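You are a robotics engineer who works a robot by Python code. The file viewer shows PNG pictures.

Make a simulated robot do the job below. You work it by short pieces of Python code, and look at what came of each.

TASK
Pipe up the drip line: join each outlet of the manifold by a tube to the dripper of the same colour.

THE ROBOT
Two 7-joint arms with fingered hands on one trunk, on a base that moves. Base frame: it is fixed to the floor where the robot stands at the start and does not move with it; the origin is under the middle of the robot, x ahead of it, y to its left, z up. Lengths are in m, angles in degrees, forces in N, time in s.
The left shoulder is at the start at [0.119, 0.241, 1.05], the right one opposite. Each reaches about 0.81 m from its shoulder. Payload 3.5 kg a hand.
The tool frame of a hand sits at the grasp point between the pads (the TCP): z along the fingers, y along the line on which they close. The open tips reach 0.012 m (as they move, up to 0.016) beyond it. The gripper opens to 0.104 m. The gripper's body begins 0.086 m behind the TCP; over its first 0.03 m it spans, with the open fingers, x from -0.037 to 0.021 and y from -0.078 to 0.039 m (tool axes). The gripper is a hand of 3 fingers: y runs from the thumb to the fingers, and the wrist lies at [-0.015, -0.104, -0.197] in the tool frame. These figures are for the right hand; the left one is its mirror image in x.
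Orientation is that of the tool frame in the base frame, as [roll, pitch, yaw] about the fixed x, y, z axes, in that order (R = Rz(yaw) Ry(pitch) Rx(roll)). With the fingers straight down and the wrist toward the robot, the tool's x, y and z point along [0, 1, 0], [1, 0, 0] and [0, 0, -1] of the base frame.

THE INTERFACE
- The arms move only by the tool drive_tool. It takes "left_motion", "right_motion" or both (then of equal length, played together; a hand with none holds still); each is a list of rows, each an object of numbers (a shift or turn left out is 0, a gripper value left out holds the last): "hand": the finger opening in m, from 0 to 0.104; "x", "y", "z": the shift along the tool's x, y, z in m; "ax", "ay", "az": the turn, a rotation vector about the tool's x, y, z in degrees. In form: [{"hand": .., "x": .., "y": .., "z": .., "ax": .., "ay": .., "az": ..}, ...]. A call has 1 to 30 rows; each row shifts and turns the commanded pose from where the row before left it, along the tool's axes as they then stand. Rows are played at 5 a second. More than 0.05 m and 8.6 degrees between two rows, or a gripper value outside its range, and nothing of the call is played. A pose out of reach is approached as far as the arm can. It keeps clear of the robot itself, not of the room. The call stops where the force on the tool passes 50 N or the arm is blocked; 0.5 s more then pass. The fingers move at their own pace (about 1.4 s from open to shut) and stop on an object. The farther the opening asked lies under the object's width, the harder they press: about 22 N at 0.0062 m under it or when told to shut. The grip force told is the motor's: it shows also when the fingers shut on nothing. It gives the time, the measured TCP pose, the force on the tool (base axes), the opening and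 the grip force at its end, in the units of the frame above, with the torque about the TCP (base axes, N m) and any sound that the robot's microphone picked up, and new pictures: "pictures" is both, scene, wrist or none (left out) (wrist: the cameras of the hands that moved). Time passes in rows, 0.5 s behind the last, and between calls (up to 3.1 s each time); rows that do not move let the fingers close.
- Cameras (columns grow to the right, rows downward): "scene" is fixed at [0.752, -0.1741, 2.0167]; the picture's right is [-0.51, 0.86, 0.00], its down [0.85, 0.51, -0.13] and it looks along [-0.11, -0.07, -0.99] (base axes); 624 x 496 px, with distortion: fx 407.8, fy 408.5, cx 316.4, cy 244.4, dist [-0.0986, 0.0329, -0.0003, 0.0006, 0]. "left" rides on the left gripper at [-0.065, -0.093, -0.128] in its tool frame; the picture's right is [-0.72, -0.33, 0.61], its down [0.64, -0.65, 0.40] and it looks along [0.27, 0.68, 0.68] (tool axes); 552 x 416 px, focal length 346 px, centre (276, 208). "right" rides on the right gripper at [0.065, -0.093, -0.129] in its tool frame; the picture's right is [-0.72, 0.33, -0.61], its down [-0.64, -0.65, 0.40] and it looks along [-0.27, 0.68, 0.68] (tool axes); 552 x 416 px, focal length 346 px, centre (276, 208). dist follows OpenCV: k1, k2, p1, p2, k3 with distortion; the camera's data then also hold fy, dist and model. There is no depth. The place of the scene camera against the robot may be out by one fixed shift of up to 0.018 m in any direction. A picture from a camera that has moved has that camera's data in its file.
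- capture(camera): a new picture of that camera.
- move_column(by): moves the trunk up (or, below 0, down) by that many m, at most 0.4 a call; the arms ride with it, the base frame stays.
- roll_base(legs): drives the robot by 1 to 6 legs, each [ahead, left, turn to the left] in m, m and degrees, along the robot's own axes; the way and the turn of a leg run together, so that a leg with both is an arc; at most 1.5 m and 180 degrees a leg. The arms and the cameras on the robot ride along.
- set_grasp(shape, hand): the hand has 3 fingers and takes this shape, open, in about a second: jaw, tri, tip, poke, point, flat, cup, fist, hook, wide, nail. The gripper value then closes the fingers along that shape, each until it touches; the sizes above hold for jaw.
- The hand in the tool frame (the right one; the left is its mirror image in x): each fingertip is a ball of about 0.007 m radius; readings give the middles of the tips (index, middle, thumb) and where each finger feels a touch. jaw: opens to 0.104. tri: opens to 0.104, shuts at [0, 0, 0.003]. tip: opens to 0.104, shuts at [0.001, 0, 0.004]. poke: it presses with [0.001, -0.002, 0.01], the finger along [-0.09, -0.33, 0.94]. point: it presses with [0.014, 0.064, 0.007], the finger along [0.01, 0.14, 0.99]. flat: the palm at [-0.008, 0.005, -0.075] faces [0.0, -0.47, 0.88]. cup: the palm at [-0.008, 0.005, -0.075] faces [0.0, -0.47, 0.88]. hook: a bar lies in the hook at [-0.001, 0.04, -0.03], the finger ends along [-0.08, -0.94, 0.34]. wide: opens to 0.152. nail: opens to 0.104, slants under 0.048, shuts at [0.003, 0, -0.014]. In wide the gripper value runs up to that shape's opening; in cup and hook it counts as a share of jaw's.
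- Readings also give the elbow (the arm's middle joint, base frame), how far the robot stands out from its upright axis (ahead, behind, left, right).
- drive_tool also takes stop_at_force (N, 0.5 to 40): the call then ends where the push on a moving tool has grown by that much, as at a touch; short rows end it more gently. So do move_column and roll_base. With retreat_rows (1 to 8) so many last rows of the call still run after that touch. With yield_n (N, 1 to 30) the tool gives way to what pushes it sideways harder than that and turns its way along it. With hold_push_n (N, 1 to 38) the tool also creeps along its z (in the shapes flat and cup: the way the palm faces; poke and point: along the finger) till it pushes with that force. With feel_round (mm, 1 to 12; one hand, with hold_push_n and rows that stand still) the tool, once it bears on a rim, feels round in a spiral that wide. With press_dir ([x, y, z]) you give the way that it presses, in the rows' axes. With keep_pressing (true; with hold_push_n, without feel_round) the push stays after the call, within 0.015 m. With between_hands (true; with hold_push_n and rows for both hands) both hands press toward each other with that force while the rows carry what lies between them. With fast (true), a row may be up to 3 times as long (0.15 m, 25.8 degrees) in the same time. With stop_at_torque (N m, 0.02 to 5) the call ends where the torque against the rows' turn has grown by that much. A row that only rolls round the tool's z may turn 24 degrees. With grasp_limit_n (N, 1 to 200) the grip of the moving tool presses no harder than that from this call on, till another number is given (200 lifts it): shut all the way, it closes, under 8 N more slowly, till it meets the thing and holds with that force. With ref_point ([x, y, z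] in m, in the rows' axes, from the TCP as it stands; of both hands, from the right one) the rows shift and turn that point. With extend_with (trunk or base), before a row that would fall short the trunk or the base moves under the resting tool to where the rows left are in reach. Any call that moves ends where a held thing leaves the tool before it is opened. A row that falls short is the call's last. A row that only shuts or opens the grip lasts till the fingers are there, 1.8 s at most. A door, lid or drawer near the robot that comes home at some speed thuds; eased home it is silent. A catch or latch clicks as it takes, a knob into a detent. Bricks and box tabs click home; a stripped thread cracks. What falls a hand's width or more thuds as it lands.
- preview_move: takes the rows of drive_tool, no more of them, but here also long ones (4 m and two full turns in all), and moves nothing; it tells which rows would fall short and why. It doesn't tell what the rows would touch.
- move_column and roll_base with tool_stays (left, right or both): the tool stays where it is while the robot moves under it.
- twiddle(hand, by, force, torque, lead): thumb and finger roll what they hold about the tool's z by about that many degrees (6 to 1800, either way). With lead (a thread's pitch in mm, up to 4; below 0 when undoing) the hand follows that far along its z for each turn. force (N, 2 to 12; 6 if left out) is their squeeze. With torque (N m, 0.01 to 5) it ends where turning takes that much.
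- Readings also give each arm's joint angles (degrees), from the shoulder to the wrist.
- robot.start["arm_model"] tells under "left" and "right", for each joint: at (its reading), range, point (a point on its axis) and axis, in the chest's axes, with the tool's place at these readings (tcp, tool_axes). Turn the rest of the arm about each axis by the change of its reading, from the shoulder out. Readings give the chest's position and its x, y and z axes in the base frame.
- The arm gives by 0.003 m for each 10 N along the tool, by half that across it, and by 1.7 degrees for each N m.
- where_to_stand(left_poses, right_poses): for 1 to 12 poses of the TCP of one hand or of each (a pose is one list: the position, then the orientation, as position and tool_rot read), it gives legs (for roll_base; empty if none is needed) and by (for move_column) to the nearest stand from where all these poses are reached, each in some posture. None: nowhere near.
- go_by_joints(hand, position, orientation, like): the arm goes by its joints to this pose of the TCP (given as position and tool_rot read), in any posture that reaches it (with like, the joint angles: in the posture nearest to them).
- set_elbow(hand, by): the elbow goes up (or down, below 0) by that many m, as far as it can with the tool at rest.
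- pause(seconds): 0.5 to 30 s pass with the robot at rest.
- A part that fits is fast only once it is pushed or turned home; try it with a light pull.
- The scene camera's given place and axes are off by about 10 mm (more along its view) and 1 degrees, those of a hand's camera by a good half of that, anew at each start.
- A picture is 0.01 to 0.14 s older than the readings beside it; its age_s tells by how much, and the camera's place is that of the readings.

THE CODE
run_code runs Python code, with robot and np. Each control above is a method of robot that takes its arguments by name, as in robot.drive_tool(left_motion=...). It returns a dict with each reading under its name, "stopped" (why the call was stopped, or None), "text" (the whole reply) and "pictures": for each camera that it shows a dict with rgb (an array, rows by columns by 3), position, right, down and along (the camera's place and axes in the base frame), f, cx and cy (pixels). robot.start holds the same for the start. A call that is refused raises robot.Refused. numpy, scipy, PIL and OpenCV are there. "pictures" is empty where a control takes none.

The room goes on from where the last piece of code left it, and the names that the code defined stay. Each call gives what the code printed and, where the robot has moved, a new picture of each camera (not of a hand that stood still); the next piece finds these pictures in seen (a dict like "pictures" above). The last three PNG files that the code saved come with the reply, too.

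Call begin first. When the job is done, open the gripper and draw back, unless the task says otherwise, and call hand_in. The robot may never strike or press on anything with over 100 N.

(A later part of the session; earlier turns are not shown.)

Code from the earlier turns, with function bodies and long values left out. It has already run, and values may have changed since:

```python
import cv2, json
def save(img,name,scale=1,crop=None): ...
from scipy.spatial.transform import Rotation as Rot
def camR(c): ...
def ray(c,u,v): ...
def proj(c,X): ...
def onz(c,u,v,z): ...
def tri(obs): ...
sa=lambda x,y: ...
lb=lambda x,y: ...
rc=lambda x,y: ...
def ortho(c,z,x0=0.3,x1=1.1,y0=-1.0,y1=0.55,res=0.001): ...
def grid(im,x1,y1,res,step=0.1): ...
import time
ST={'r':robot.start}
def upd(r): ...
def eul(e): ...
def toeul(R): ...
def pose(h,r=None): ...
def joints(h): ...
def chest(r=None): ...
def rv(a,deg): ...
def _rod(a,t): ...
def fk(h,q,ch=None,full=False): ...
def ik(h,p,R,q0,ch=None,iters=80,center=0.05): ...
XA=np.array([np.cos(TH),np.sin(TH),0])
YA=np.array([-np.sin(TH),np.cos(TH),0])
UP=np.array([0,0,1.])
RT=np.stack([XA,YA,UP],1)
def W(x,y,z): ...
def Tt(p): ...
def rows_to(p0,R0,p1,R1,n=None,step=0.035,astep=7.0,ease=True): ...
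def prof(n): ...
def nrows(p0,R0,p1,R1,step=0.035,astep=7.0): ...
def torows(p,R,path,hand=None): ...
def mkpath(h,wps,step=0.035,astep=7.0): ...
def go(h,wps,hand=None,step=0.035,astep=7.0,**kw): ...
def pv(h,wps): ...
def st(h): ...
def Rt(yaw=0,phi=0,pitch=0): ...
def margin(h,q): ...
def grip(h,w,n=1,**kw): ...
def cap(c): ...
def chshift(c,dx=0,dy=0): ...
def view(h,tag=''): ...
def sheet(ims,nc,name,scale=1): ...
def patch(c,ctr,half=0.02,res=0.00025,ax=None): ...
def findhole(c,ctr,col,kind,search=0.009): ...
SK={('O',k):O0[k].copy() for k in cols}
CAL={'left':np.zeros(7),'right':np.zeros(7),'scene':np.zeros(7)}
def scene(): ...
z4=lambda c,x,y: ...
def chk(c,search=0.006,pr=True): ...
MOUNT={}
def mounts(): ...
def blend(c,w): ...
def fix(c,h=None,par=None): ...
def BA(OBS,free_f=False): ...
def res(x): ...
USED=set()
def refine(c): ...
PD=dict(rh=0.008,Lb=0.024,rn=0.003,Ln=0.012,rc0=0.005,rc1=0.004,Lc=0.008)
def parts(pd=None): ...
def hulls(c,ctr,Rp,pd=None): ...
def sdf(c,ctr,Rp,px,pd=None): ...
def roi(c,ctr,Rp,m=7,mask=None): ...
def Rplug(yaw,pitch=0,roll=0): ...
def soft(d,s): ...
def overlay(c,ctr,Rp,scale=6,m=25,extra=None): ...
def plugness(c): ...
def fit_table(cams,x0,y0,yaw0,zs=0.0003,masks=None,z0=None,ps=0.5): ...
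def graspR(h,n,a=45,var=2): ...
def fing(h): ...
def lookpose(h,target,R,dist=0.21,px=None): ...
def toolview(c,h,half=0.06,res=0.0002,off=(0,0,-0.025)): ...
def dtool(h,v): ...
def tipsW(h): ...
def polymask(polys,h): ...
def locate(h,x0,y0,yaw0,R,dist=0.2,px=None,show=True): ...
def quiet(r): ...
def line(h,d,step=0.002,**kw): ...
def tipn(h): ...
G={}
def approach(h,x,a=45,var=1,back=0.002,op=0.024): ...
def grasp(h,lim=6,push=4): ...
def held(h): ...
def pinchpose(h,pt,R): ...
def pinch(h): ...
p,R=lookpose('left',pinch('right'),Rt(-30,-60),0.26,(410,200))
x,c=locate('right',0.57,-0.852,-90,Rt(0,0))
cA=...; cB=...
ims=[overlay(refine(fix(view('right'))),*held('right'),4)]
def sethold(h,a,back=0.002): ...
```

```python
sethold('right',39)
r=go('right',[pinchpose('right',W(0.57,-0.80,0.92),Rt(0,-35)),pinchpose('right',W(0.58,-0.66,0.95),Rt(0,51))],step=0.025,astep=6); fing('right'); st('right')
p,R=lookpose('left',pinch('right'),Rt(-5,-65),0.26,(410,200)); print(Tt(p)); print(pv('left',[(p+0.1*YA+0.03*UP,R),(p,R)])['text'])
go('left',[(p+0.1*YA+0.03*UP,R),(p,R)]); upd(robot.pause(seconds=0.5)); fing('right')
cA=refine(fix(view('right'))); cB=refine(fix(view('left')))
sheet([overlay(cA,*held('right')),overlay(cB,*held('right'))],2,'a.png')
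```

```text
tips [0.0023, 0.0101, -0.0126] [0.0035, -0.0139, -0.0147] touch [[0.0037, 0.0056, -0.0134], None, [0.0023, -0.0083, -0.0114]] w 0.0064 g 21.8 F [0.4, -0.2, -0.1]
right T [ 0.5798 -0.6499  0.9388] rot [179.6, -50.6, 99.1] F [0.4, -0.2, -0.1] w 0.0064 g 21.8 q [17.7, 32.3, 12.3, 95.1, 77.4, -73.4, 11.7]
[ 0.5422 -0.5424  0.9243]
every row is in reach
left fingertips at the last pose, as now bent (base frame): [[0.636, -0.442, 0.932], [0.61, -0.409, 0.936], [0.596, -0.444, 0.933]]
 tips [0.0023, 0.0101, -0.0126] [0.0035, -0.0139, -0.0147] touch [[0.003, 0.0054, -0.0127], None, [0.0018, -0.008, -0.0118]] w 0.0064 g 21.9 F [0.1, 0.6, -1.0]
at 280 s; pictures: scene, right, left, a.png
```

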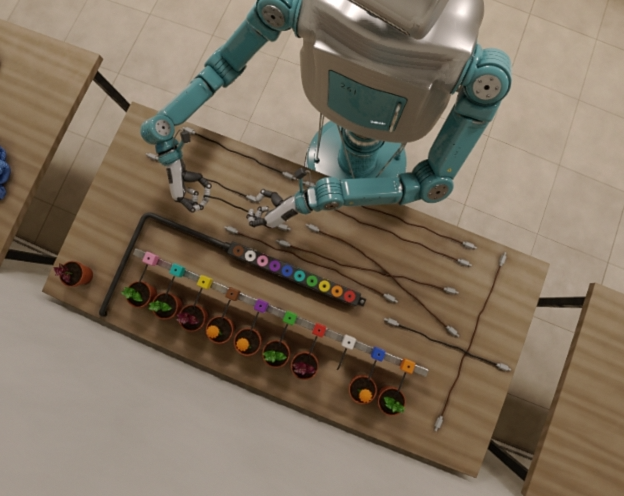

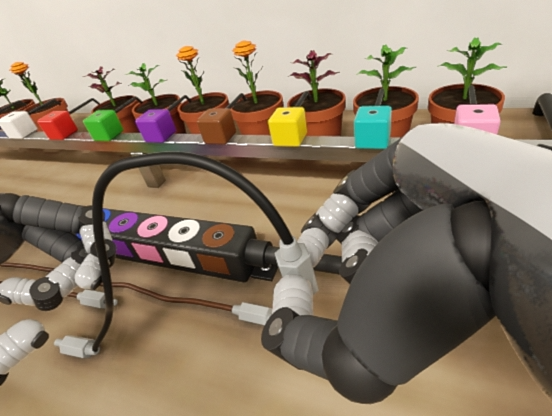

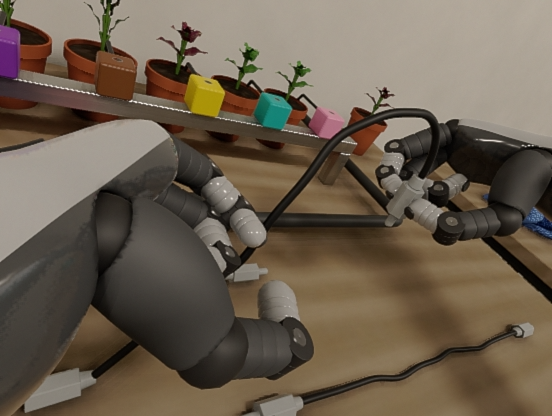

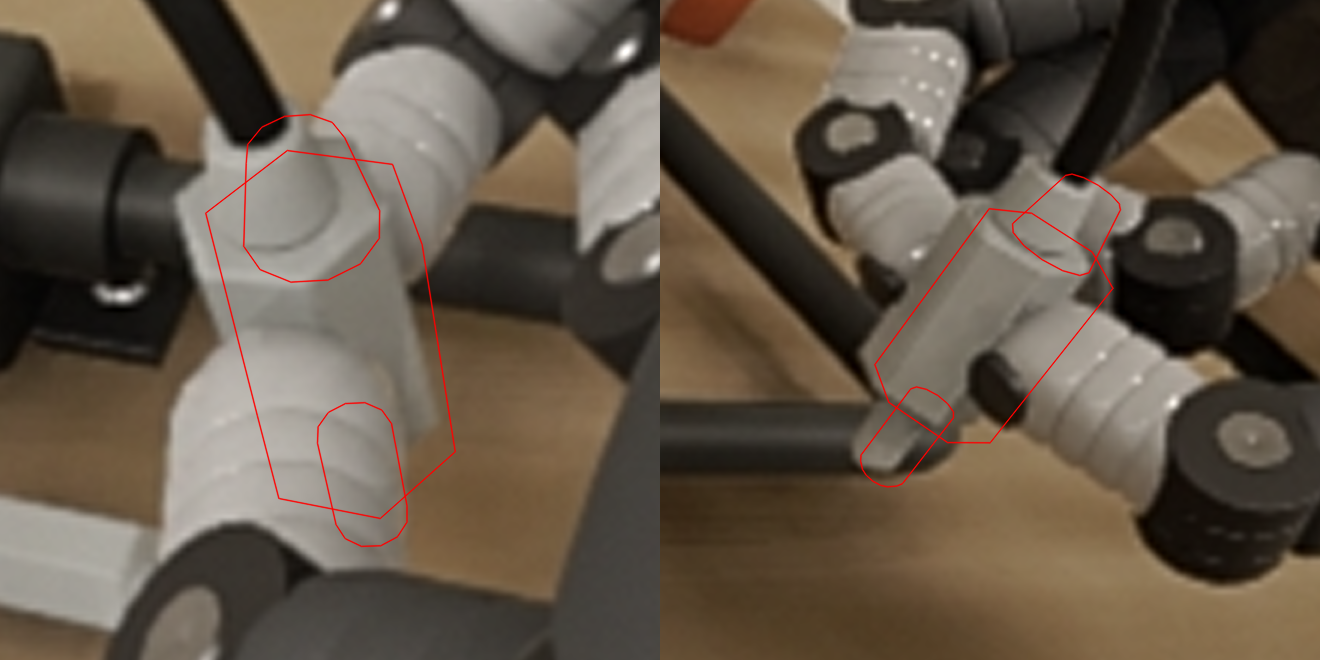

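```python
from scipy.ndimage import map_coordinates as mapc
def prep(c):
    if '_g' not in c:
        f=cv2.GaussianBlur(c['rgb'].astype(np.float32),(0,0),0.7); g=np.log(f.mean(2)+15); sat=(f.max(2)-f.min(2))/(f.max(2)+f.min(2)+1)
        c['_g']=(np.gradient(g,axis=1),np.gradient(g,axis=0),np.gradient(sat,axis=1),np.gradient(sat,axis=0))
        c['_grey']=np.clip((0.16-sat)/0.07,0,1)*np.clip((f.mean(2)-62)/20,0,1)
    return c
def capsules(h,r=None):
    r=r or ST['r']; t=np.array(r[h+'_fingertips']); s=1 if h=='right' else -1
    i=np.array([s*0.003,t[0][1],-0.0138]); th=np.array([s*0.003,t[2][1],-0.015])
    return [(i,i+[0,0.02,-0.005],0.0072),(th,th+[0,-0.03,-0.004],0.0085),(th+[0,-0.03,-0.004],th+[0,-0.026,-0.04],0.0095),(i+[0,0.02,-0.005],i+[0,0.032,-0.022],0.008)]
def occl(X,cp,caps):
    o=np.zeros(X.shape[:-1],bool); d=cp-X; d/=np.linalg.norm(d,axis=-1,keepdims=True)
    for a,b,r in caps:
        for t in np.linspace(0,1,6):
            v=a+(b-a)*t-X; s=np.maximum((v*d).sum(-1),0); o|=((v*v).sum(-1)-2*s*(v*d).sum(-1)+s*s)<r*r
    return o
def plugQ(h,par):
    s=1 if h=='right' else -1; par=np.atleast_2d(par); a=np.radians(par[:,3]); b=np.radians(par[:,4]); ro=np.radians(par[:,5]+30)
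    n0=np.stack([-s*np.cos(a),0*a,np.sin(a)],1); y=np.array([0,1.,0]); w=np.cross(n0,y)
    n=n0*np.cos(b)[:,None]+y*np.sin(b)[:,None]; y2=np.cross(w,n)
    e1=y2*np.cos(ro)[:,None]+w*np.sin(ro)[:,None]; e2=np.cross(n,e1)
    t=tipn(h)+n0*par[:,0:1]+y*par[:,1:2]+s*w*par[:,2:3]
    return t,np.stack([n,e1,e2],2)
def hscore(h,par,cams,pr,caps):
    t,Q=plugQ(h,par); N=len(t); hb=PD['Lb']/2; rh=PD['rh']; tot=np.zeros(N)
    V=np.array([[0,rh*np.cos(k*np.pi/3),rh*np.sin(k*np.pi/3)] for k in range(7)]); Fn=(V[:6]+V[1:]); Fn/=np.linalg.norm(Fn,axis=1)[:,None]; ex=np.array([1.,0,0])
    for c in cams:
        prep(c); cp=pr[1].T@(c['position']-pr[0]); Rc=pr[1].T@camR(c)
        cl=np.einsum('nij,ni->nj',Q,cp-t); fv=(cl@Fn.T)>rh*0.866; vf=cl[:,0]>hb; vr=cl[:,0]<-hb
        rad=cl.copy(); rad[:,0]=0; rad/=np.linalg.norm(rad,axis=1)[:,None]; sd=np.cross(ex,rad)
        P_=[];D_=[];W_=[]
        def add(p,d,w): P_.append(np.broadcast_to(p,(N,3))); D_.append(np.broadcast_to(d,(N,3))); W_.append(np.broadcast_to(w,(N,)).astype(float))
        for k in range(6):
            for x in np.linspace(-hb,hb,10)[1:-1]: add(V[k]+ex*x,ex,(fv[:,k]|fv[:,k-1])*np.where(fv[:,k]&fv[:,k-1],0.5,1))
            for u in (0.2,0.5,0.8):
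                q=V[k]*(1-u)+V[k+1]*u; add(q+ex*hb,V[k+1]-V[k],fv[:,k]|vf); add(q-ex*hb,V[k+1]-V[k],fv[:,k]|vr)
        tn=np.abs(cl[:,0])/np.linalg.norm(cl[:,1:],axis=1)
        for sg in (-1,1):
            for x in np.linspace(0.002,0.0105,6): add(sg*sd*PD['rn']+ex*(hb+x),ex,1.5*(vf|(x>0.007*tn)))
            for u in (0.2,0.5,0.8): add(sg*sd*(PD['rc0']*(1-u)+PD['rc1']*u)-ex*(hb+u*PD['Lc']),ex,1.0*(vr|(u*PD['Lc']>0.004*tn)))
            for x in (0.001,0.003,0.005): add(sg*sd*0.0023-ex*(hb+PD['Lc']+x),ex,1.0)
        for sg in (-0.4,0,0.4):
            add(sd*sg*0.003+ex*(hb+PD['Ln'])+np.where(vf,-1,1)[:,None]*rad*0.0021,sd,1.5)
            add(sd*sg*0.003-ex*(hb+PD['Lc'])+rad*0.0023,sd,2.0)
        ne=len(P_)
        for x in np.linspace(-hb+.001,hb-.001,6):
            for sg in (-0.0062,0,0.0062): add(sd*sg+ex*x,ex,1.0)
        for x in np.linspace(0.003,0.0105,4):
            for sg in (-0.002,0.002): add(sd*sg+ex*(hb+x),ex,1.0)
        for sg in (-0.0028,0.0028): add(sd*sg-ex*(hb+0.005),ex,1.0)
        ng=len(P_)
        for x in (0.002,0.004): add(-ex*(hb+PD['Lc']+x)+0*sd,ex,2.0)
        Pm=np.stack(P_,1); Dm=np.stack(D_,1); Wm=np.stack(W_,1)
        X=t[:,None]+np.einsum('nij,nkj->nki',Q,Pm); Dd=np.einsum('nij,nkj->nki',Q,Dm); Dd/=np.linalg.norm(Dd,axis=-1,keepdims=True)
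        vis=~occl(X,cp,caps)
        def pj(X):
            q=(X-cp)@Rc; return np.stack([c['cx']+c['f']*q[...,0]/q[...,2],c['cy']+c['f']*q[...,1]/q[...,2]],-1)
        uv=pj(X); du=pj(X+Dd*0.0005)-uv; du/=np.linalg.norm(du,axis=-1,keepdims=True)+1e-9
        S_=lambda im,sl: mapc(im,[uv[:,sl,1],uv[:,sl,0]],order=1,mode='nearest')
        e=slice(0,ne); gx,gy,sx,sy=[S_(im,e) for im in c['_g']]
        gn=np.hypot(-gx*du[:,e,1]+gy*du[:,e,0],1.5*(-sx*du[:,e,1]+sy*du[:,e,0])); gt=np.hypot(gx*du[:,e,0]+gy*du[:,e,1],1.5*(sx*du[:,e,0]+sy*du[:,e,1]))
        g=np.maximum(gn-gt,0); sc=g/(g+0.04)-0.2
        tot+=(sc*Wm[:,e]*vis[:,e]).sum(1)
        tot-=1.0*((1-S_(c['_grey'],slice(ne,ng)))*vis[:,ne:ng]).sum(1)
        tot-=(S_(c['_grey'],slice(ng,None))*Wm[:,ng:]*vis[:,ng:]).sum(1)
    return tot
def fit_hand(h,cams,p0=None,pr=None,caps=None,seed=0,tries=3):
    p0=np.array([0.002,-0.0008,0.0,38,0,0] if p0 is None else p0,float); sg=np.array([.002,.0012,.002,8,4,10]); pr=pr or pose(h); caps=caps or capsules(h)
    rng=np.random.default_rng(seed); out=[]
    for tr in range(tries):
        m=p0.copy(); C=np.diag(sg**2)
        for it in range(16):
            Xs=rng.multivariate_normal(m,C,500 if it<3 else 200); s=hscore(h,Xs,cams,pr,caps)-0.5*(((Xs-p0)/sg)**2).sum(1)*0.7
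            el=Xs[np.argsort(-s)[:20]]; C=0.7*((el-m).T@(el-m)/len(el) if it<8 else np.cov(el.T))+0.3*C; m=el.mean(0)
        out.append((s.max(),m))
    out.sort(key=lambda o:-o[0])
    return out
def showfit(h,out,cams,name='a.png',scale=5):
    for s,m in out: print(round(s,1),(m[:3]*1000).round(1),m[3:].round(1))
    t,Q=plugQ(h,out[0][1]); G['inhand']=(t[0],Q[0]); G['par']=out[0][1]
    ims=[overlay(c,*held(h),scale) for c in cams]
    if name: sheet(ims,len(ims),name)
    return ims
t0=time.time()
print('own only'); showfit('right',fit_hand('right',[cA]),[cA],None)
print('left only'); showfit('right',fit_hand('right',[cB]),[cB],None)
print('both'); showfit('right',fit_hand('right',[cA,cB]),[cA,cB]); print(time.time()-t0)
```

```text
own only
25.3 [ 0.6 -0.8 -1.7] [35.  -1.1 -4.9]
25.3 [ 0.5 -0.8 -1.7] [35.  -1.1 -4.9]
25.3 [ 0.5 -0.8 -1.7] [35.  -1.1 -5. ]
left only
27.5 [ 1.2  1.3 -2. ] [36.7 -1.8 -1. ]
27.5 [ 1.2  1.3 -2. ] [36.7 -1.8 -1. ]
27.4 [ 1.2  1.3 -2. ] [36.7 -1.8 -0.9]
both
49.7 [ 1.4  0.7 -2.4] [34.9  0.8 -5. ]
49.7 [ 1.4  0.7 -2.4] [34.9  0.8 -5. ]
49.7 [ 1.4  0.7 -2.4] [35.   0.8 -5. ]
31.764161109924316
at 280 s; pictures: a.png
```

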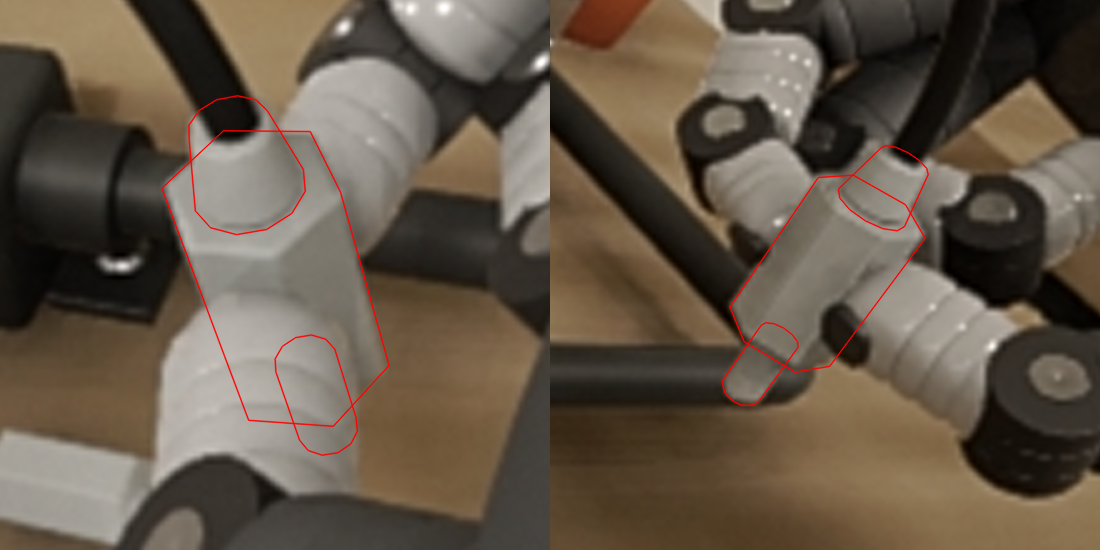

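```python
def camtool(h):
    t,Q=MOUNT[h]; par=CAL[h]; return t+Q@par[:3],Q@Rot.from_rotvec(par[3:6]).as_matrix()
def own(c):
    h=c['hand']; p,R=c['pose']; t,Q=camtool(h); d={k:v for k,v in c.items()}; d['position']=p+R@t; d['right'],d['down'],d['along']=(R@Q).T; d['fixed']=True; return d
def toolfrom(c):
    t,Q=camtool(c['hand']); R=camR(c)@Q.T; return c['position']-R@t,R
def nose(h,pr=None):
    p,R=pr or pose(h); t,Q=G['inhand']; return p+R@(t+Q[:,0]*(PD['Lb']/2+PD['Ln'])),R@Q[:,0]
def insR(h,psi):
    s=1 if h=='right' else -1; n=G['inhand'][1][:,0]; a=np.degrees(np.arctan2(n[2],-s*n[0]))
    R=Rt(psi,s*(90-a)); v=R@n; ax=np.cross(v,-UP)
    return Rot.from_rotvec(ax).as_matrix()@R
def nosepose(h,pt,R):
    t,Q=G['inhand']; return np.array(pt)-R@(t+Q[:,0]*(PD['Lb']/2+PD['Ln'])),R
def measure(h,name='a.png',p0=None,tries=2):
    v=view(h,'hand'); c=own(v); out=fit_hand(h,[c],p0=p0,tries=tries); ims=showfit(h,out,[c],name); return v,ims[0]
def pose_err(h,key):
    v=view(h,'ins'); c=refine(fix(v)); pr=toolfrom(c); N,n=nose(h,pr); N2,_=nose(h)
    print('nose-socket mm',(Tt(N-SK[key])*1000).round(1),'by reading',(Tt(N2-SK[key])*1000).round(1),'axis',Tt(n).round(3),'holes',c.get('nref'))
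    return N-SK[key],c,pr
go('left',[(pose('left')[0]+0.12*YA+0.05*UP-0.03*XA,None),(W(0.52,-0.05,1.03),Rt(0,-20))])
measure('right',None,G['par'])
key=('O','purple'); R=insR('right',-15)
wps=[nosepose('right',SK[key]+0.06*UP-0.04*XA,R),nosepose('right',SK[key]+0.04*UP,R)]
print(pv('right',wps+[nosepose('right',SK[key]-0.012*UP,R)])['text'][:80])
go('right',wps,step=0.025); fing('right')
v,im=measure('right',None,G['par']); R=insR('right',-15)
go('right',[nosepose('right',SK[key]+0.012*UP,R)],step=0.01); st('right')
e,c,pr=pose_err('right',key)
t,Q=G['inhand']; sheet([im,overlay(c,pr[0]+pr[1]@t,pr[1]@Q,5,extra=[SK[key]])],2,'a.png')
```

```text
24.3 [ 1.8  0.1 -2.1] [32.9  1.5 -7.1]
24.3 [ 1.7  0.1 -2.1] [33.   1.5 -7.1]
every row is in reach
right fingertips at the last pose, as now bent (base frame
 tips [0.004, 0.0102, -0.0146] [0.0034, -0.0132, -0.0149] touch [[0.003, 0.0066, -0.0138], None, [0.0034, -0.0077, -0.0135]] w 0.0066 g 22.0 F [-0.3, 0.8, -0.6]
21.4 [ 0.4  0.3 -2.6] [37.2  0.9 -5.1]
21.4 [ 0.4  0.3 -2.6] [37.3  0.9 -5.1]
right T [ 0.6757 -0.4181  0.8838] rot [-178.6, -52.8, 82.5] F [0.6, 0.6, -0.5] w 0.0066 g 22.0 q [28.4, 11.6, -21.4, 89.0, 31.7, -45.6, 51.7]
nose-socket mm [-0.4  0.1 10.8] by reading [ 0.2 -0.1 10. ] axis [ 0.     0.001 -1.   ] holes 7
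at 289 s; pictures: scene, right, left, a.png
```

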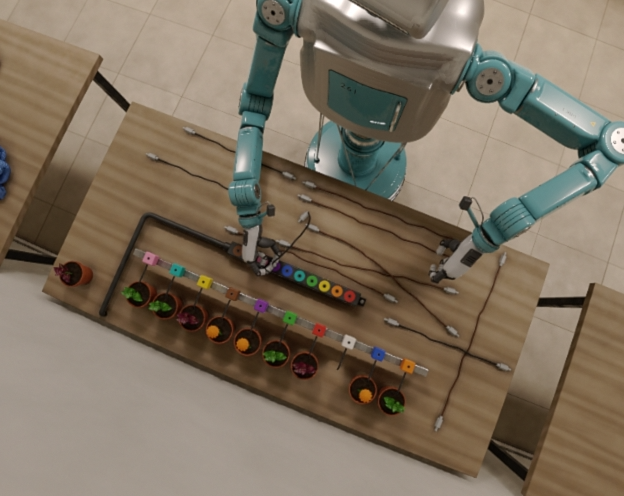

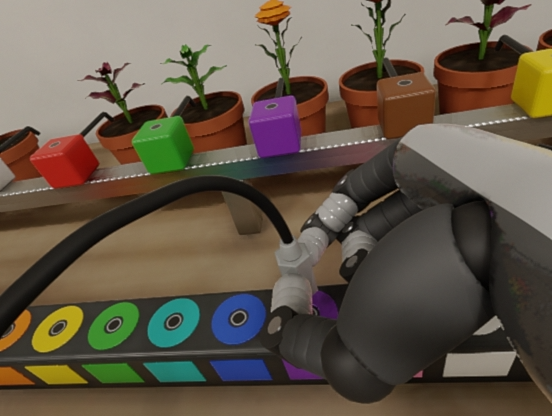

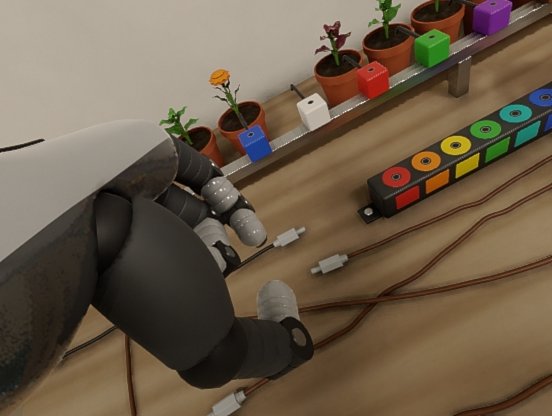

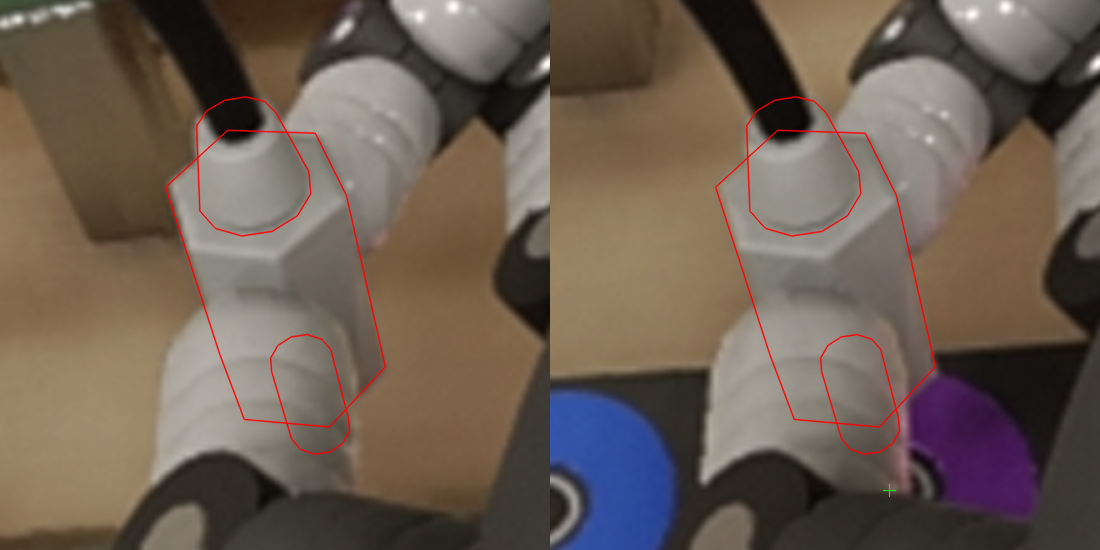

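```python
def depth(h,key):
    N,_=nose(h); return (Tt(N-SK[key])*1000).round(1)
def snd():
    r=ST['r']; return [ (k,r[k]) for k in r if 'sound' in k or 'hear' in k or 'micro' in k]
r=line('right',-0.026*UP,0.0015,stop_at_force=4); print(r['stopped'],depth('right',key),Tt(r['right_wrist_force']),r['right_wrist_torque'],snd()); fing('right')
v,im=measure('right','a.png',G['par'])
```

```text
stopped in row 14 (right hand): the force on the tool changed by as much as was asked; the commanded pose now lies on the row's line, as far along as the tool got [ 0.4 -1.  -4.1] [ 1.4982 -0.1241  0.4   ] [0.0, -0.04, 0.0] []
 tips [0.0026, 0.0105, -0.0143] [0.0034, -0.0132, -0.0149] touch [[0.0008, 0.0064, -0.0106], None, [0.0033, -0.0074, -0.0119]] w 0.0067 g 22.1 F [1.5, 0.1, 0.4]
22.4 [ 0.4 -0.3 -2.1] [36.8 -0.2 -2.6]
22.4 [ 0.4 -0.3 -2.1] [36.8 -0.2 -2.6]
at 293 s; pictures: scene, right, a.png
```

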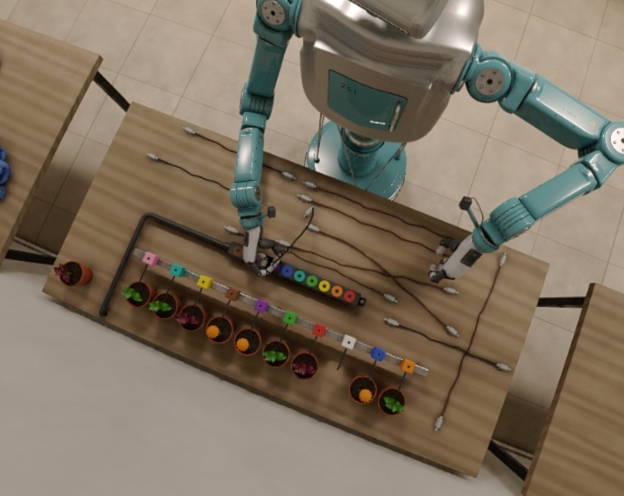

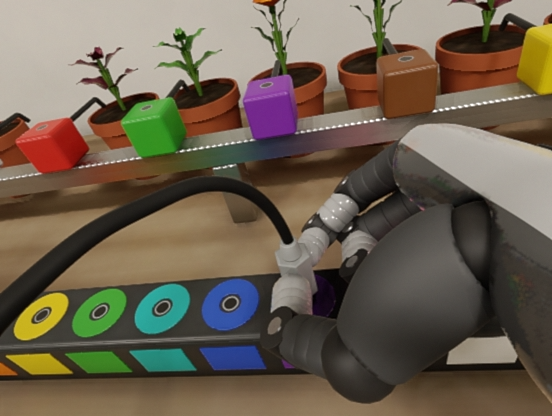

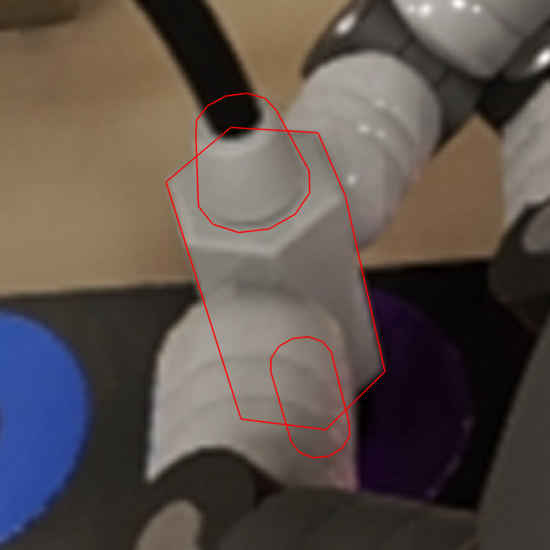

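```python
r=line('right',-0.016*UP,0.001,stop_at_force=14); print(r['stopped'],depth('right',key),Tt(r['right_wrist_force']),r['right_wrist_torque'],snd()); fing('right')
print([l for l in r['text'].split('\n') if not l.startswith(('left','right','chest','robot','trunk','stands'))])
v,im=measure('right','a.png',G['par']); print(depth('right',key))
```

```text
None [ -1.5   0.1 -13.2] [ 0.3264  0.1532 10.1   ] [-0.09, 0.02, 0.05] [('heard', 'snap')]
 tips [0.0026, 0.0105, -0.0143] [0.0034, -0.0132, -0.0149] touch [[0.0023, 0.0063, -0.012], None, [0.0018, -0.0083, -0.0117]] w 0.0071 g 22.0 F [0.3, 0.2, 10.1]
['t: 296.4', 'heard: snap']
22.7 [-0.6 -0.3 -2. ] [37.5  0.3 -5.2]
22.7 [-0.7 -0.4 -2. ] [37.5  0.3 -5.2]
[ -1.3   0.2 -12.2]
at 296 s; pictures: scene, right, a.png
```

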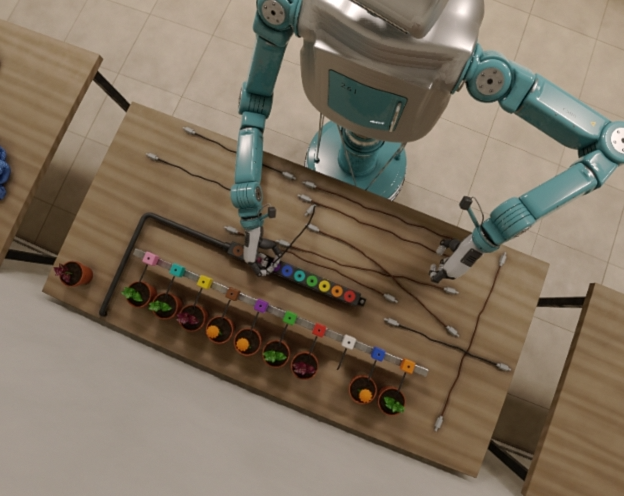

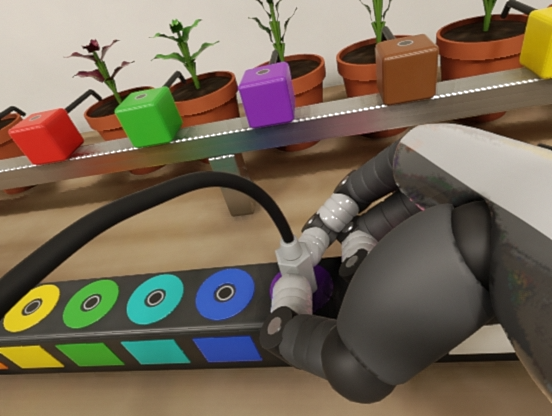

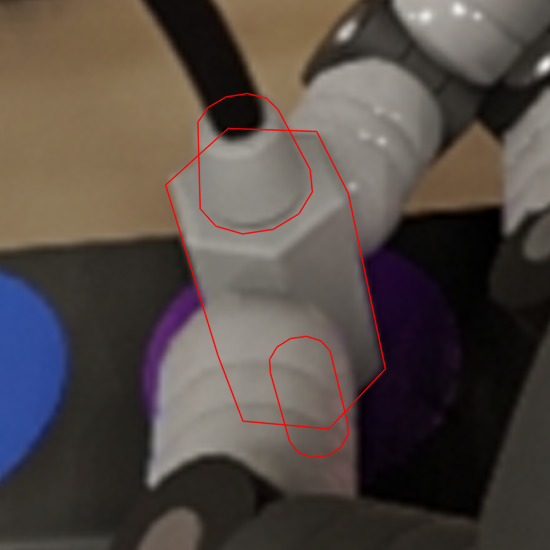

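```python
def hold(h,n=3):
    return quiet(robot.drive_tool(**{h+'_motion':[{}]*n}))
def pulltest(h,key):
    F=ST['r'][h+'_wrist_force'][2]
    line(h,max(F,0)*0.00055*UP+0.0002*UP,0.002); r=hold(h); F0=r[h+'_wrist_force'][2]; d0=depth(h,key)
    for i in range(4):
        line(h,0.002*UP,0.001); r=hold(h); F1=r[h+'_wrist_force'][2]
        if F1<-2.5: break
    d1=depth(h,key); print('pull: F',F0,'->',F1,'depth',d0[2],'->',d1[2],snd())
    line(h,-0.002*(i+1)*UP,0.002)
    return F1<-2.0 and d1[2]<-9
ok=pulltest('right',key); print(ok)
if ok:
    grip('right',0.026,3); p,R=pose('right')
    r=go('right',[(p-0.05*R[:,2]+0.01*UP,None)],step=0.012,stop_at_force=5); USED.add(key)
    c=refine(fix(view('right'))); save(c['rgb'],'a.png',2,(100,100,450,416))
    go('right',[(W(0.56,-0.62,1.0),Rt(0,20))])
```

```text
pull: F 2.9 -> -5.2 depth -11.8 -> -10.2 []
True
at 308 s; pictures: scene, right, a.png
```

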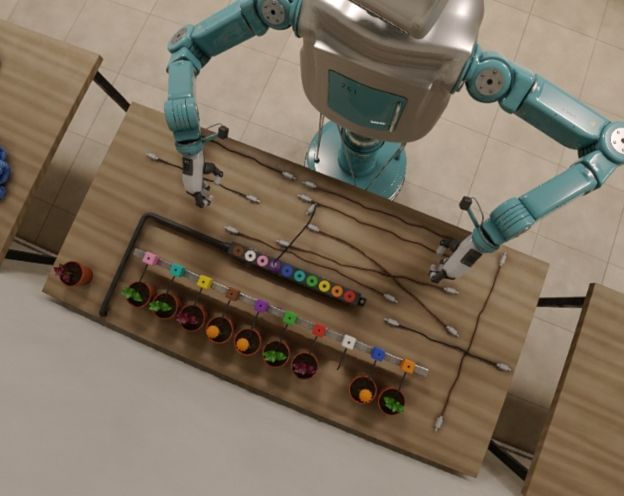

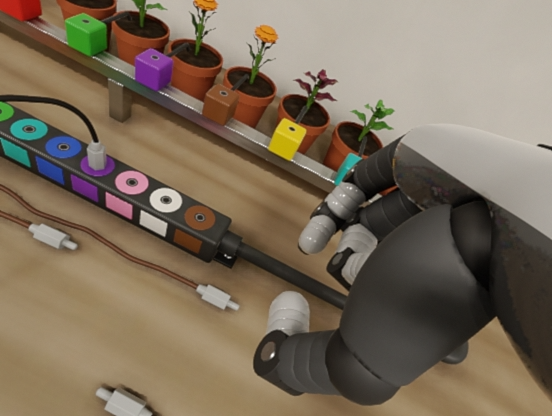

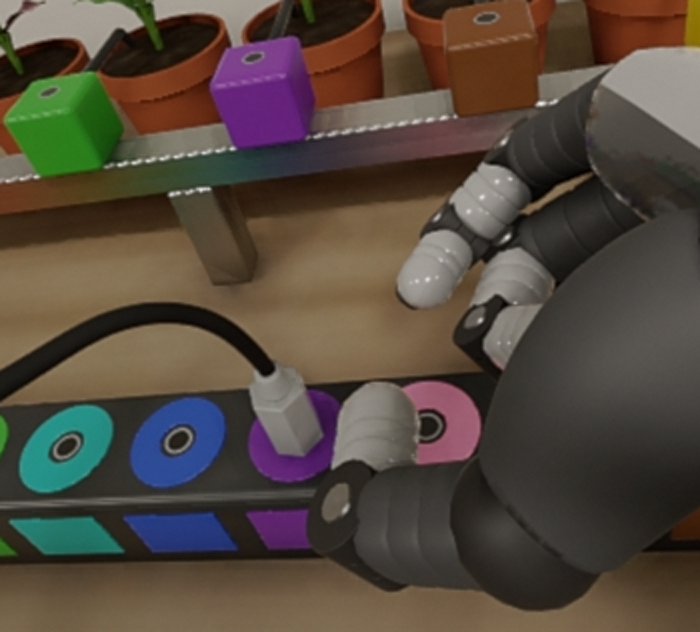

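```python
def orthoT(c,z=0.825,x0=0.33,x1=0.97,y0=-1.0,y1=0.36,res=0.001,step=0.1):
    xs=np.arange(x1,x0,-res); ys=np.arange(y1,y0,-res); X,Y=np.meshgrid(xs,ys,indexing='ij')
    pts=np.stack([X.ravel(),Y.ravel(),np.full(X.size,z)],1)@RT.T
    uv=proj(c,pts).reshape(X.shape+(2,)).astype(np.float32); dep=((pts-c['position'])@c['along']).reshape(X.shape); uv[dep<0.01]=-10
    return grid(cv2.remap(c['rgb'],uv[...,0],uv[...,1],cv2.INTER_CUBIC),x1,y1,res,step)
save(orthoT(scene()),'a.png')
```

```text
at 308 s; pictures: a.png
```

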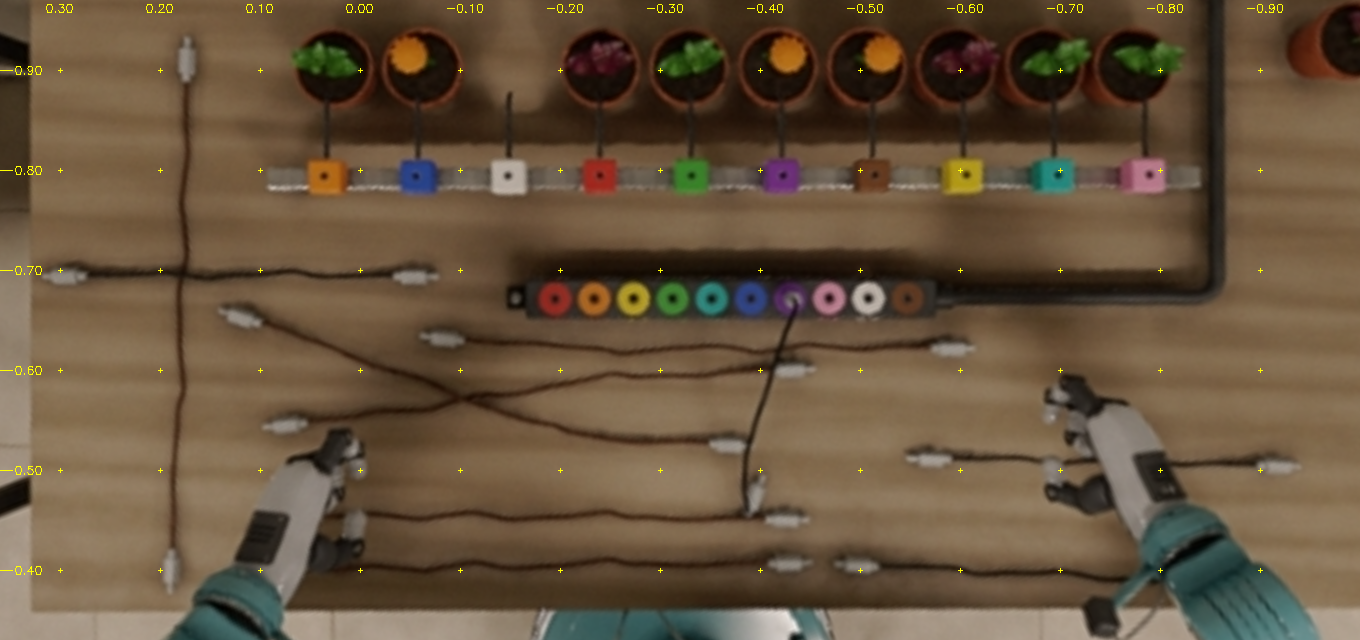

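```python
tg=W(0.48,-0.395,0.84)
ims=[]
for R in (Rt(50,20),Rt(20,45)):
    p,R=lookpose('right',tg,R,0.27,(150,230)); print(Tt(p),pv('right',[(p,R)])['text'][:60])
    go('right',[(p,R)]); upd(robot.pause(seconds=0.5)); st('right'); ims.append(refine(fix(view('right'))))
sheet([c['rgb'][:,:400] for c in ims],2,'a.png',1.6)
```

```text
[ 0.5203 -0.4818  0.922 ] every row is in reach
right fingertips at the last pose, as 
right T [ 0.5201 -0.48    0.9234] rot [180.0, -20.0, 148.9] F [-0.6, -0.1, -0.4] w 0.0254 g 0.1 q [39.9, 36.6, -32.7, 106.2, 73.7, -77.4, -2.7]
[ 0.4805 -0.5152  0.8777] every row is in reach
right fingertips at the last pose, as 
right T [ 0.4798 -0.517   0.8767] rot [-179.7, -45.0, 117.9] F [0.2, 0.8, -0.3] w 0.0254 g 0.0 q [8.7, 43.3, -15.2, 111.7, 80.2, -54.9, 11.9]
at 313 s; pictures: scene, right, a.png
```

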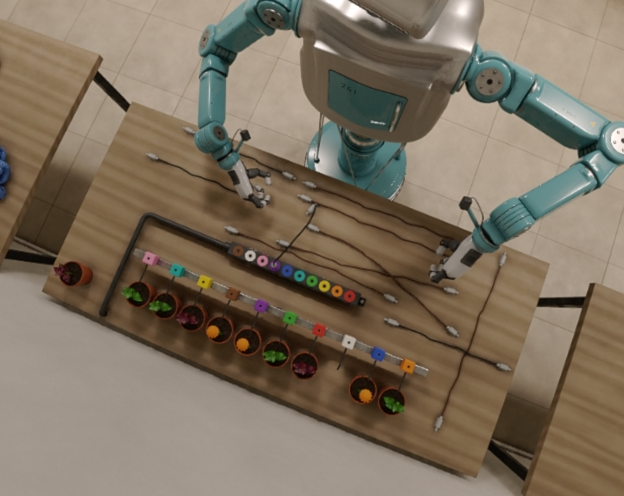

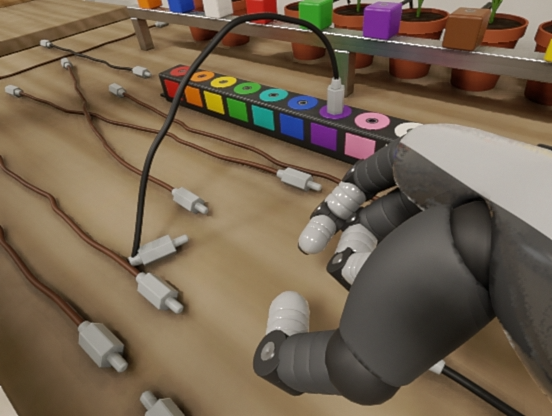

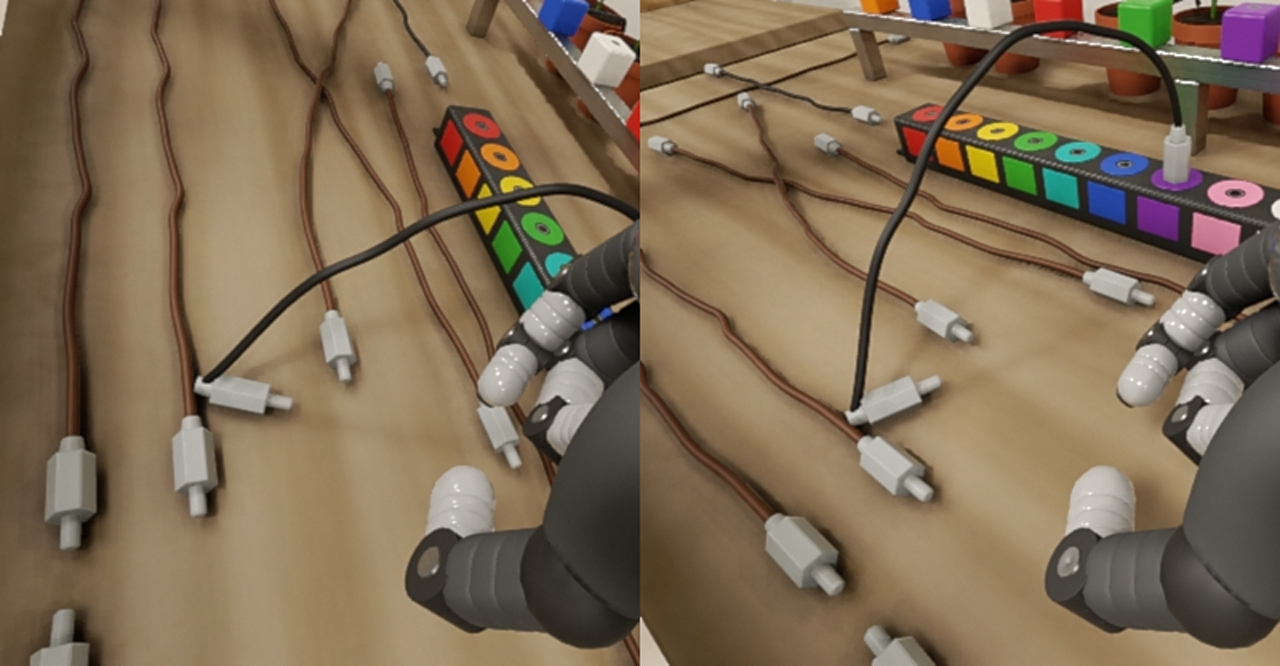

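```python
cv1,cv2_=ims
def curve3(ca,pa,cb,pb):
    pb=np.array(pb,float); s=np.linspace(0,len(pb)-1,200); B=np.stack([np.interp(s,np.arange(len(pb)),pb[:,i]) for i in range(2)],1); out=[]
    for a in pa:
        rs=[tri([(ca,*a),(cb,*b)]) for b in B]; i=int(np.argmin([r[1][0] for r in rs])); out.append(rs[i][0]); print(Tt(rs[i][0]),rs[i][1])
    return np.array(out)
f1=lambda L:[((x+.5)/1.6-.5,(y+.5)/1.6-.5) for x,y in L]
C=curve3(cv1,f1([(205,381),(240,341),(268,315),(295,293),(325,272),(385,246),(440,216),(500,200),(570,188)]),cv2_,f1([(x-640,y) for x,y in [(857,415),(863,350),(870,290),(884,240),(912,192),(932,135),(965,85),(1010,45),(1060,27),(1110,33),(1150,60),(1178,125)]]))
print(fit_table([cv1,cv2_],0.477,-0.395,-15))
```

```text
[ 0.4608 -0.3824  0.822 ] [0.0009, 0.0009]
[ 0.48   -0.3521  0.8118] [0.0001, 0.0001]
[ 0.4906 -0.3593  0.842 ] [0.0, 0.0]
[ 0.4987 -0.3684  0.8686] [0.0, 0.0]
[ 0.5096 -0.37    0.8843] [0.0, 0.0]
[ 0.5329 -0.3711  0.902 ] [0.0002, 0.0002]
[ 0.5495 -0.3774  0.9258] [0.0, 0.0]
[ 0.5688 -0.384   0.9412] [0.0001, 0.0001]
[ 0.6028 -0.3814  0.9476] [0.0002, 0.0002]
(array([  0.4748,  -0.3938,   0.8272, -21.4558,  -0.1364,   8.2713]), np.float64(0.012605476376503087))
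at 313 s; pictures: none, as the robot has not moved
```

```python
go('right',[(W(0.52,-0.66,0.98),Rt(0,20))])
cs=scene(); save(cs['rgb'],'a.png',8,(255,185,345,280))
sp=[proj(cs,W(x,y,0.825)) for x,y in [(0.457,-0.384),(0.5,-0.385),(0.55,-0.398),(0.6,-0.417),(0.65,-0.432)]]; print((np.array(sp)-[255,185]+.5)*8)
C=curve3(cv2_,f1([(x-640,y) for x,y in [(857,412),(861,370),(865,330),(870,290),(884,240),(912,192),(965,85),(1060,27)]]),cs,sp)
```

```text
off target 0.0035 m 0.2 deg
[[496.3771 159.4091]
 [450.0567 263.3918]
 [366.0616 373.6596]
 [266.3437 478.8444]
 [175.9949 588.9285]]
[ 0.462  -0.3841  0.8245] [0.0001, 0.0001]
[ 0.4727 -0.3825  0.8425] [0.0001, 0.0001]
[ 0.4822 -0.3811  0.859 ] [0.0001, 0.0001]
[ 0.4921 -0.3798  0.8746] [0.0002, 0.0002]
[ 0.5075 -0.3783  0.8916] [0.0, 0.0]
[ 0.5265 -0.3801  0.9062] [0.0002, 0.0002]
[ 0.564  -0.3848  0.9405] [0.0, 0.0]
[ 0.6107 -0.4003  0.9533] [0.0001, 0.0001]
at 314 s; pictures: scene, right, a.png
```

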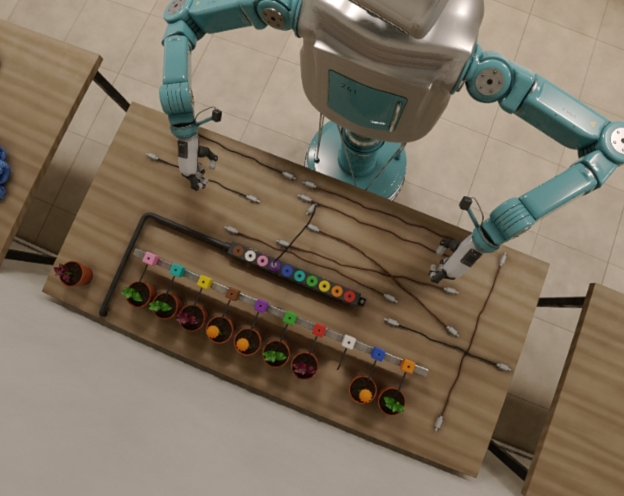

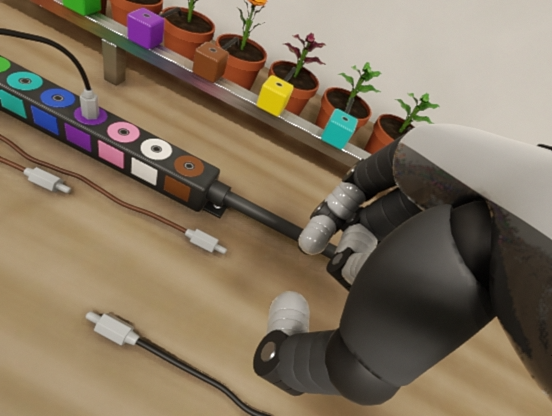

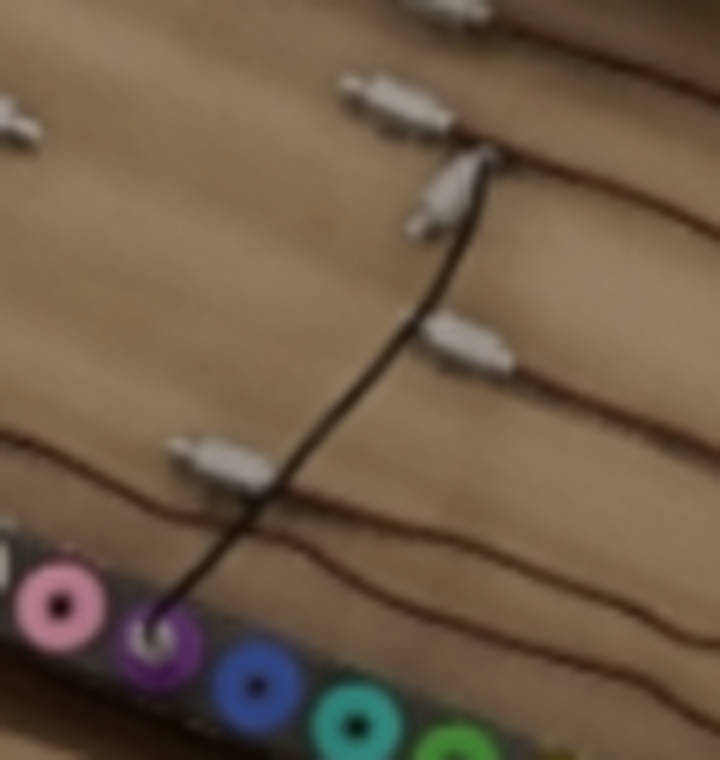

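```python
go('right',[(W(0.52,-0.88,1.02),Rt(0,20))])
upd(robot.set_grasp(shape='tip',hand='left')); grip('left',0.024,2)
tp=W(0.478,-0.3817,0.852); R=Rt(-88,20); g=tp-R@np.array([0,0,0.002])
wps=[(g+W(-0.02,0.05,0.12),R),(g+W(-0.03,0,0.04),R)]
print(pv('left',wps+[(g,R)])['text'][:200])
go('left',wps); st('left'); print(ST['r']['left_elbow'])
c=refine(fix(view('left'))); im=c['rgb'].copy()
for X in C[:5]: cv2.drawMarker(im,tuple(int(round(v)) for v in proj(c,X)),(0,255,0),0,5,1)
save(im,'a.png',2,(150,100,500,416))
```

```text
every row is in reach
left fingertips at the last pose, as now bent (base frame): [[0.533, -0.323, 0.849], [0.521, -0.302, 0.901], [0.527, -0.285, 0.851]]
off target 0.0035 m 0.4 deg
left T [ 0.4503 -0.38    0.8939] rot [-179.8, -19.7, 10.3] F [0.3, 0.5, -1.1] w 0.0234 g 0.1 q [57.4, 26.5, -77.4, 122.5, 39.3, -65.1, -4.4]
[0.3589, 0.051, 1.0407]
at 324 s; pictures: scene, right, left, a.png
```

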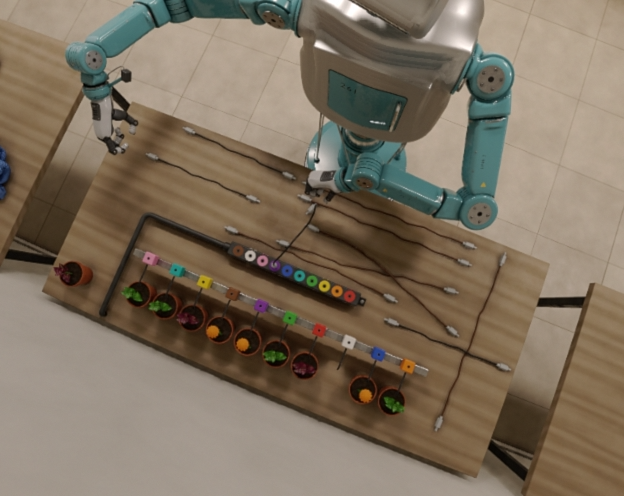

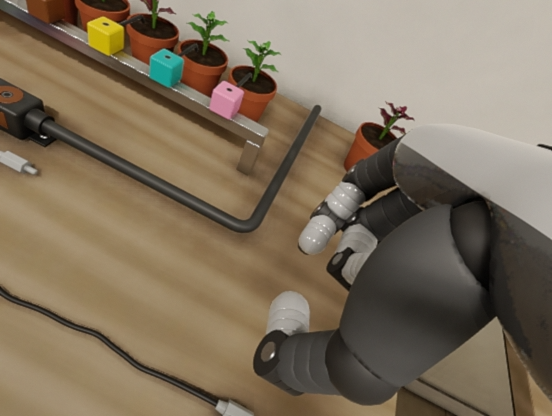

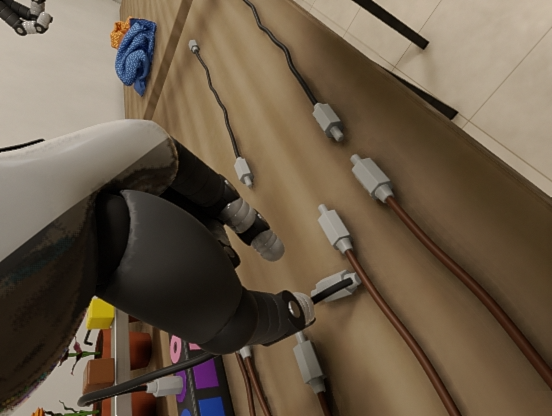

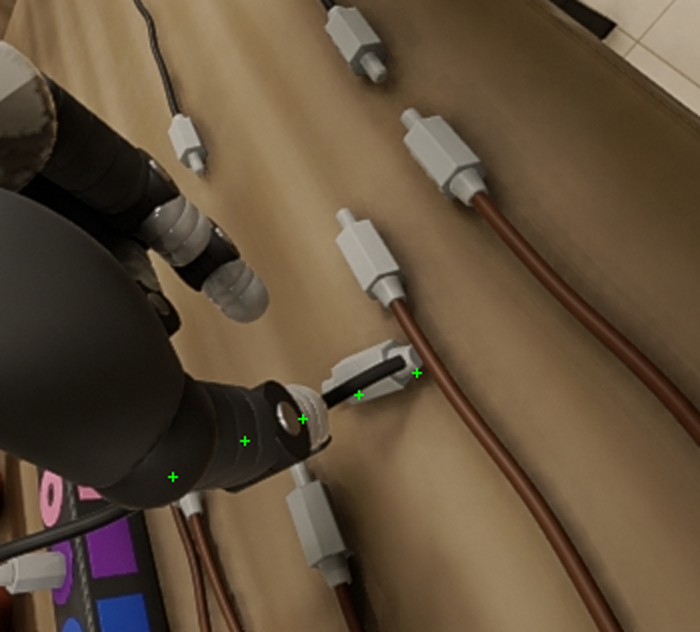

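```python
pa=[((x+.5)/2-.5+150,(y+.5)/2-.5+100) for x,y in [(400,362),(365,380),(332,399)]]
C2=curve3(c,pa,cv2_,f1([(x-640,y) for x,y in [(857,415),(861,370),(865,330),(870,290),(884,240)]]))
d=C2[2]-C2[0]; d/=np.linalg.norm(d); tp=C2[0]+d*0.030; print(Tt(tp))
g=tp-R@np.array([0,0,0.002])
r=go('left',[(g+W(-0.012,0,0.012),R),(g,R)],step=0.008,stop_at_force=4)
cA=refine(fix(view('left')))
r=upd(robot.drive_tool(left_motion=[{'hand':0.0}]+[{}]*5,grasp_limit_n=8)); fing('left')
cB=refine(fix(view('left')))
sheet([cA['rgb'][150:400,150:450],cB['rgb'][150:400,150:450]],2,'a.png',2)
```

```text
[ 0.462  -0.3877  0.8298] [0.0, 0.0]
[ 0.4691 -0.3857  0.8405] [0.0001, 0.0001]
[ 0.4759 -0.3835  0.8503] [0.0001, 0.0001]
[ 0.4786 -0.3827  0.8543]
 tips [-0.0012, 0.0068, 0.0054] [-0.0008, -0.0082, 0.0048] touch None w 0.0 g 8.1 F [-1.3, -0.9, -1.0]
at 329 s; pictures: scene, left, a.png
```

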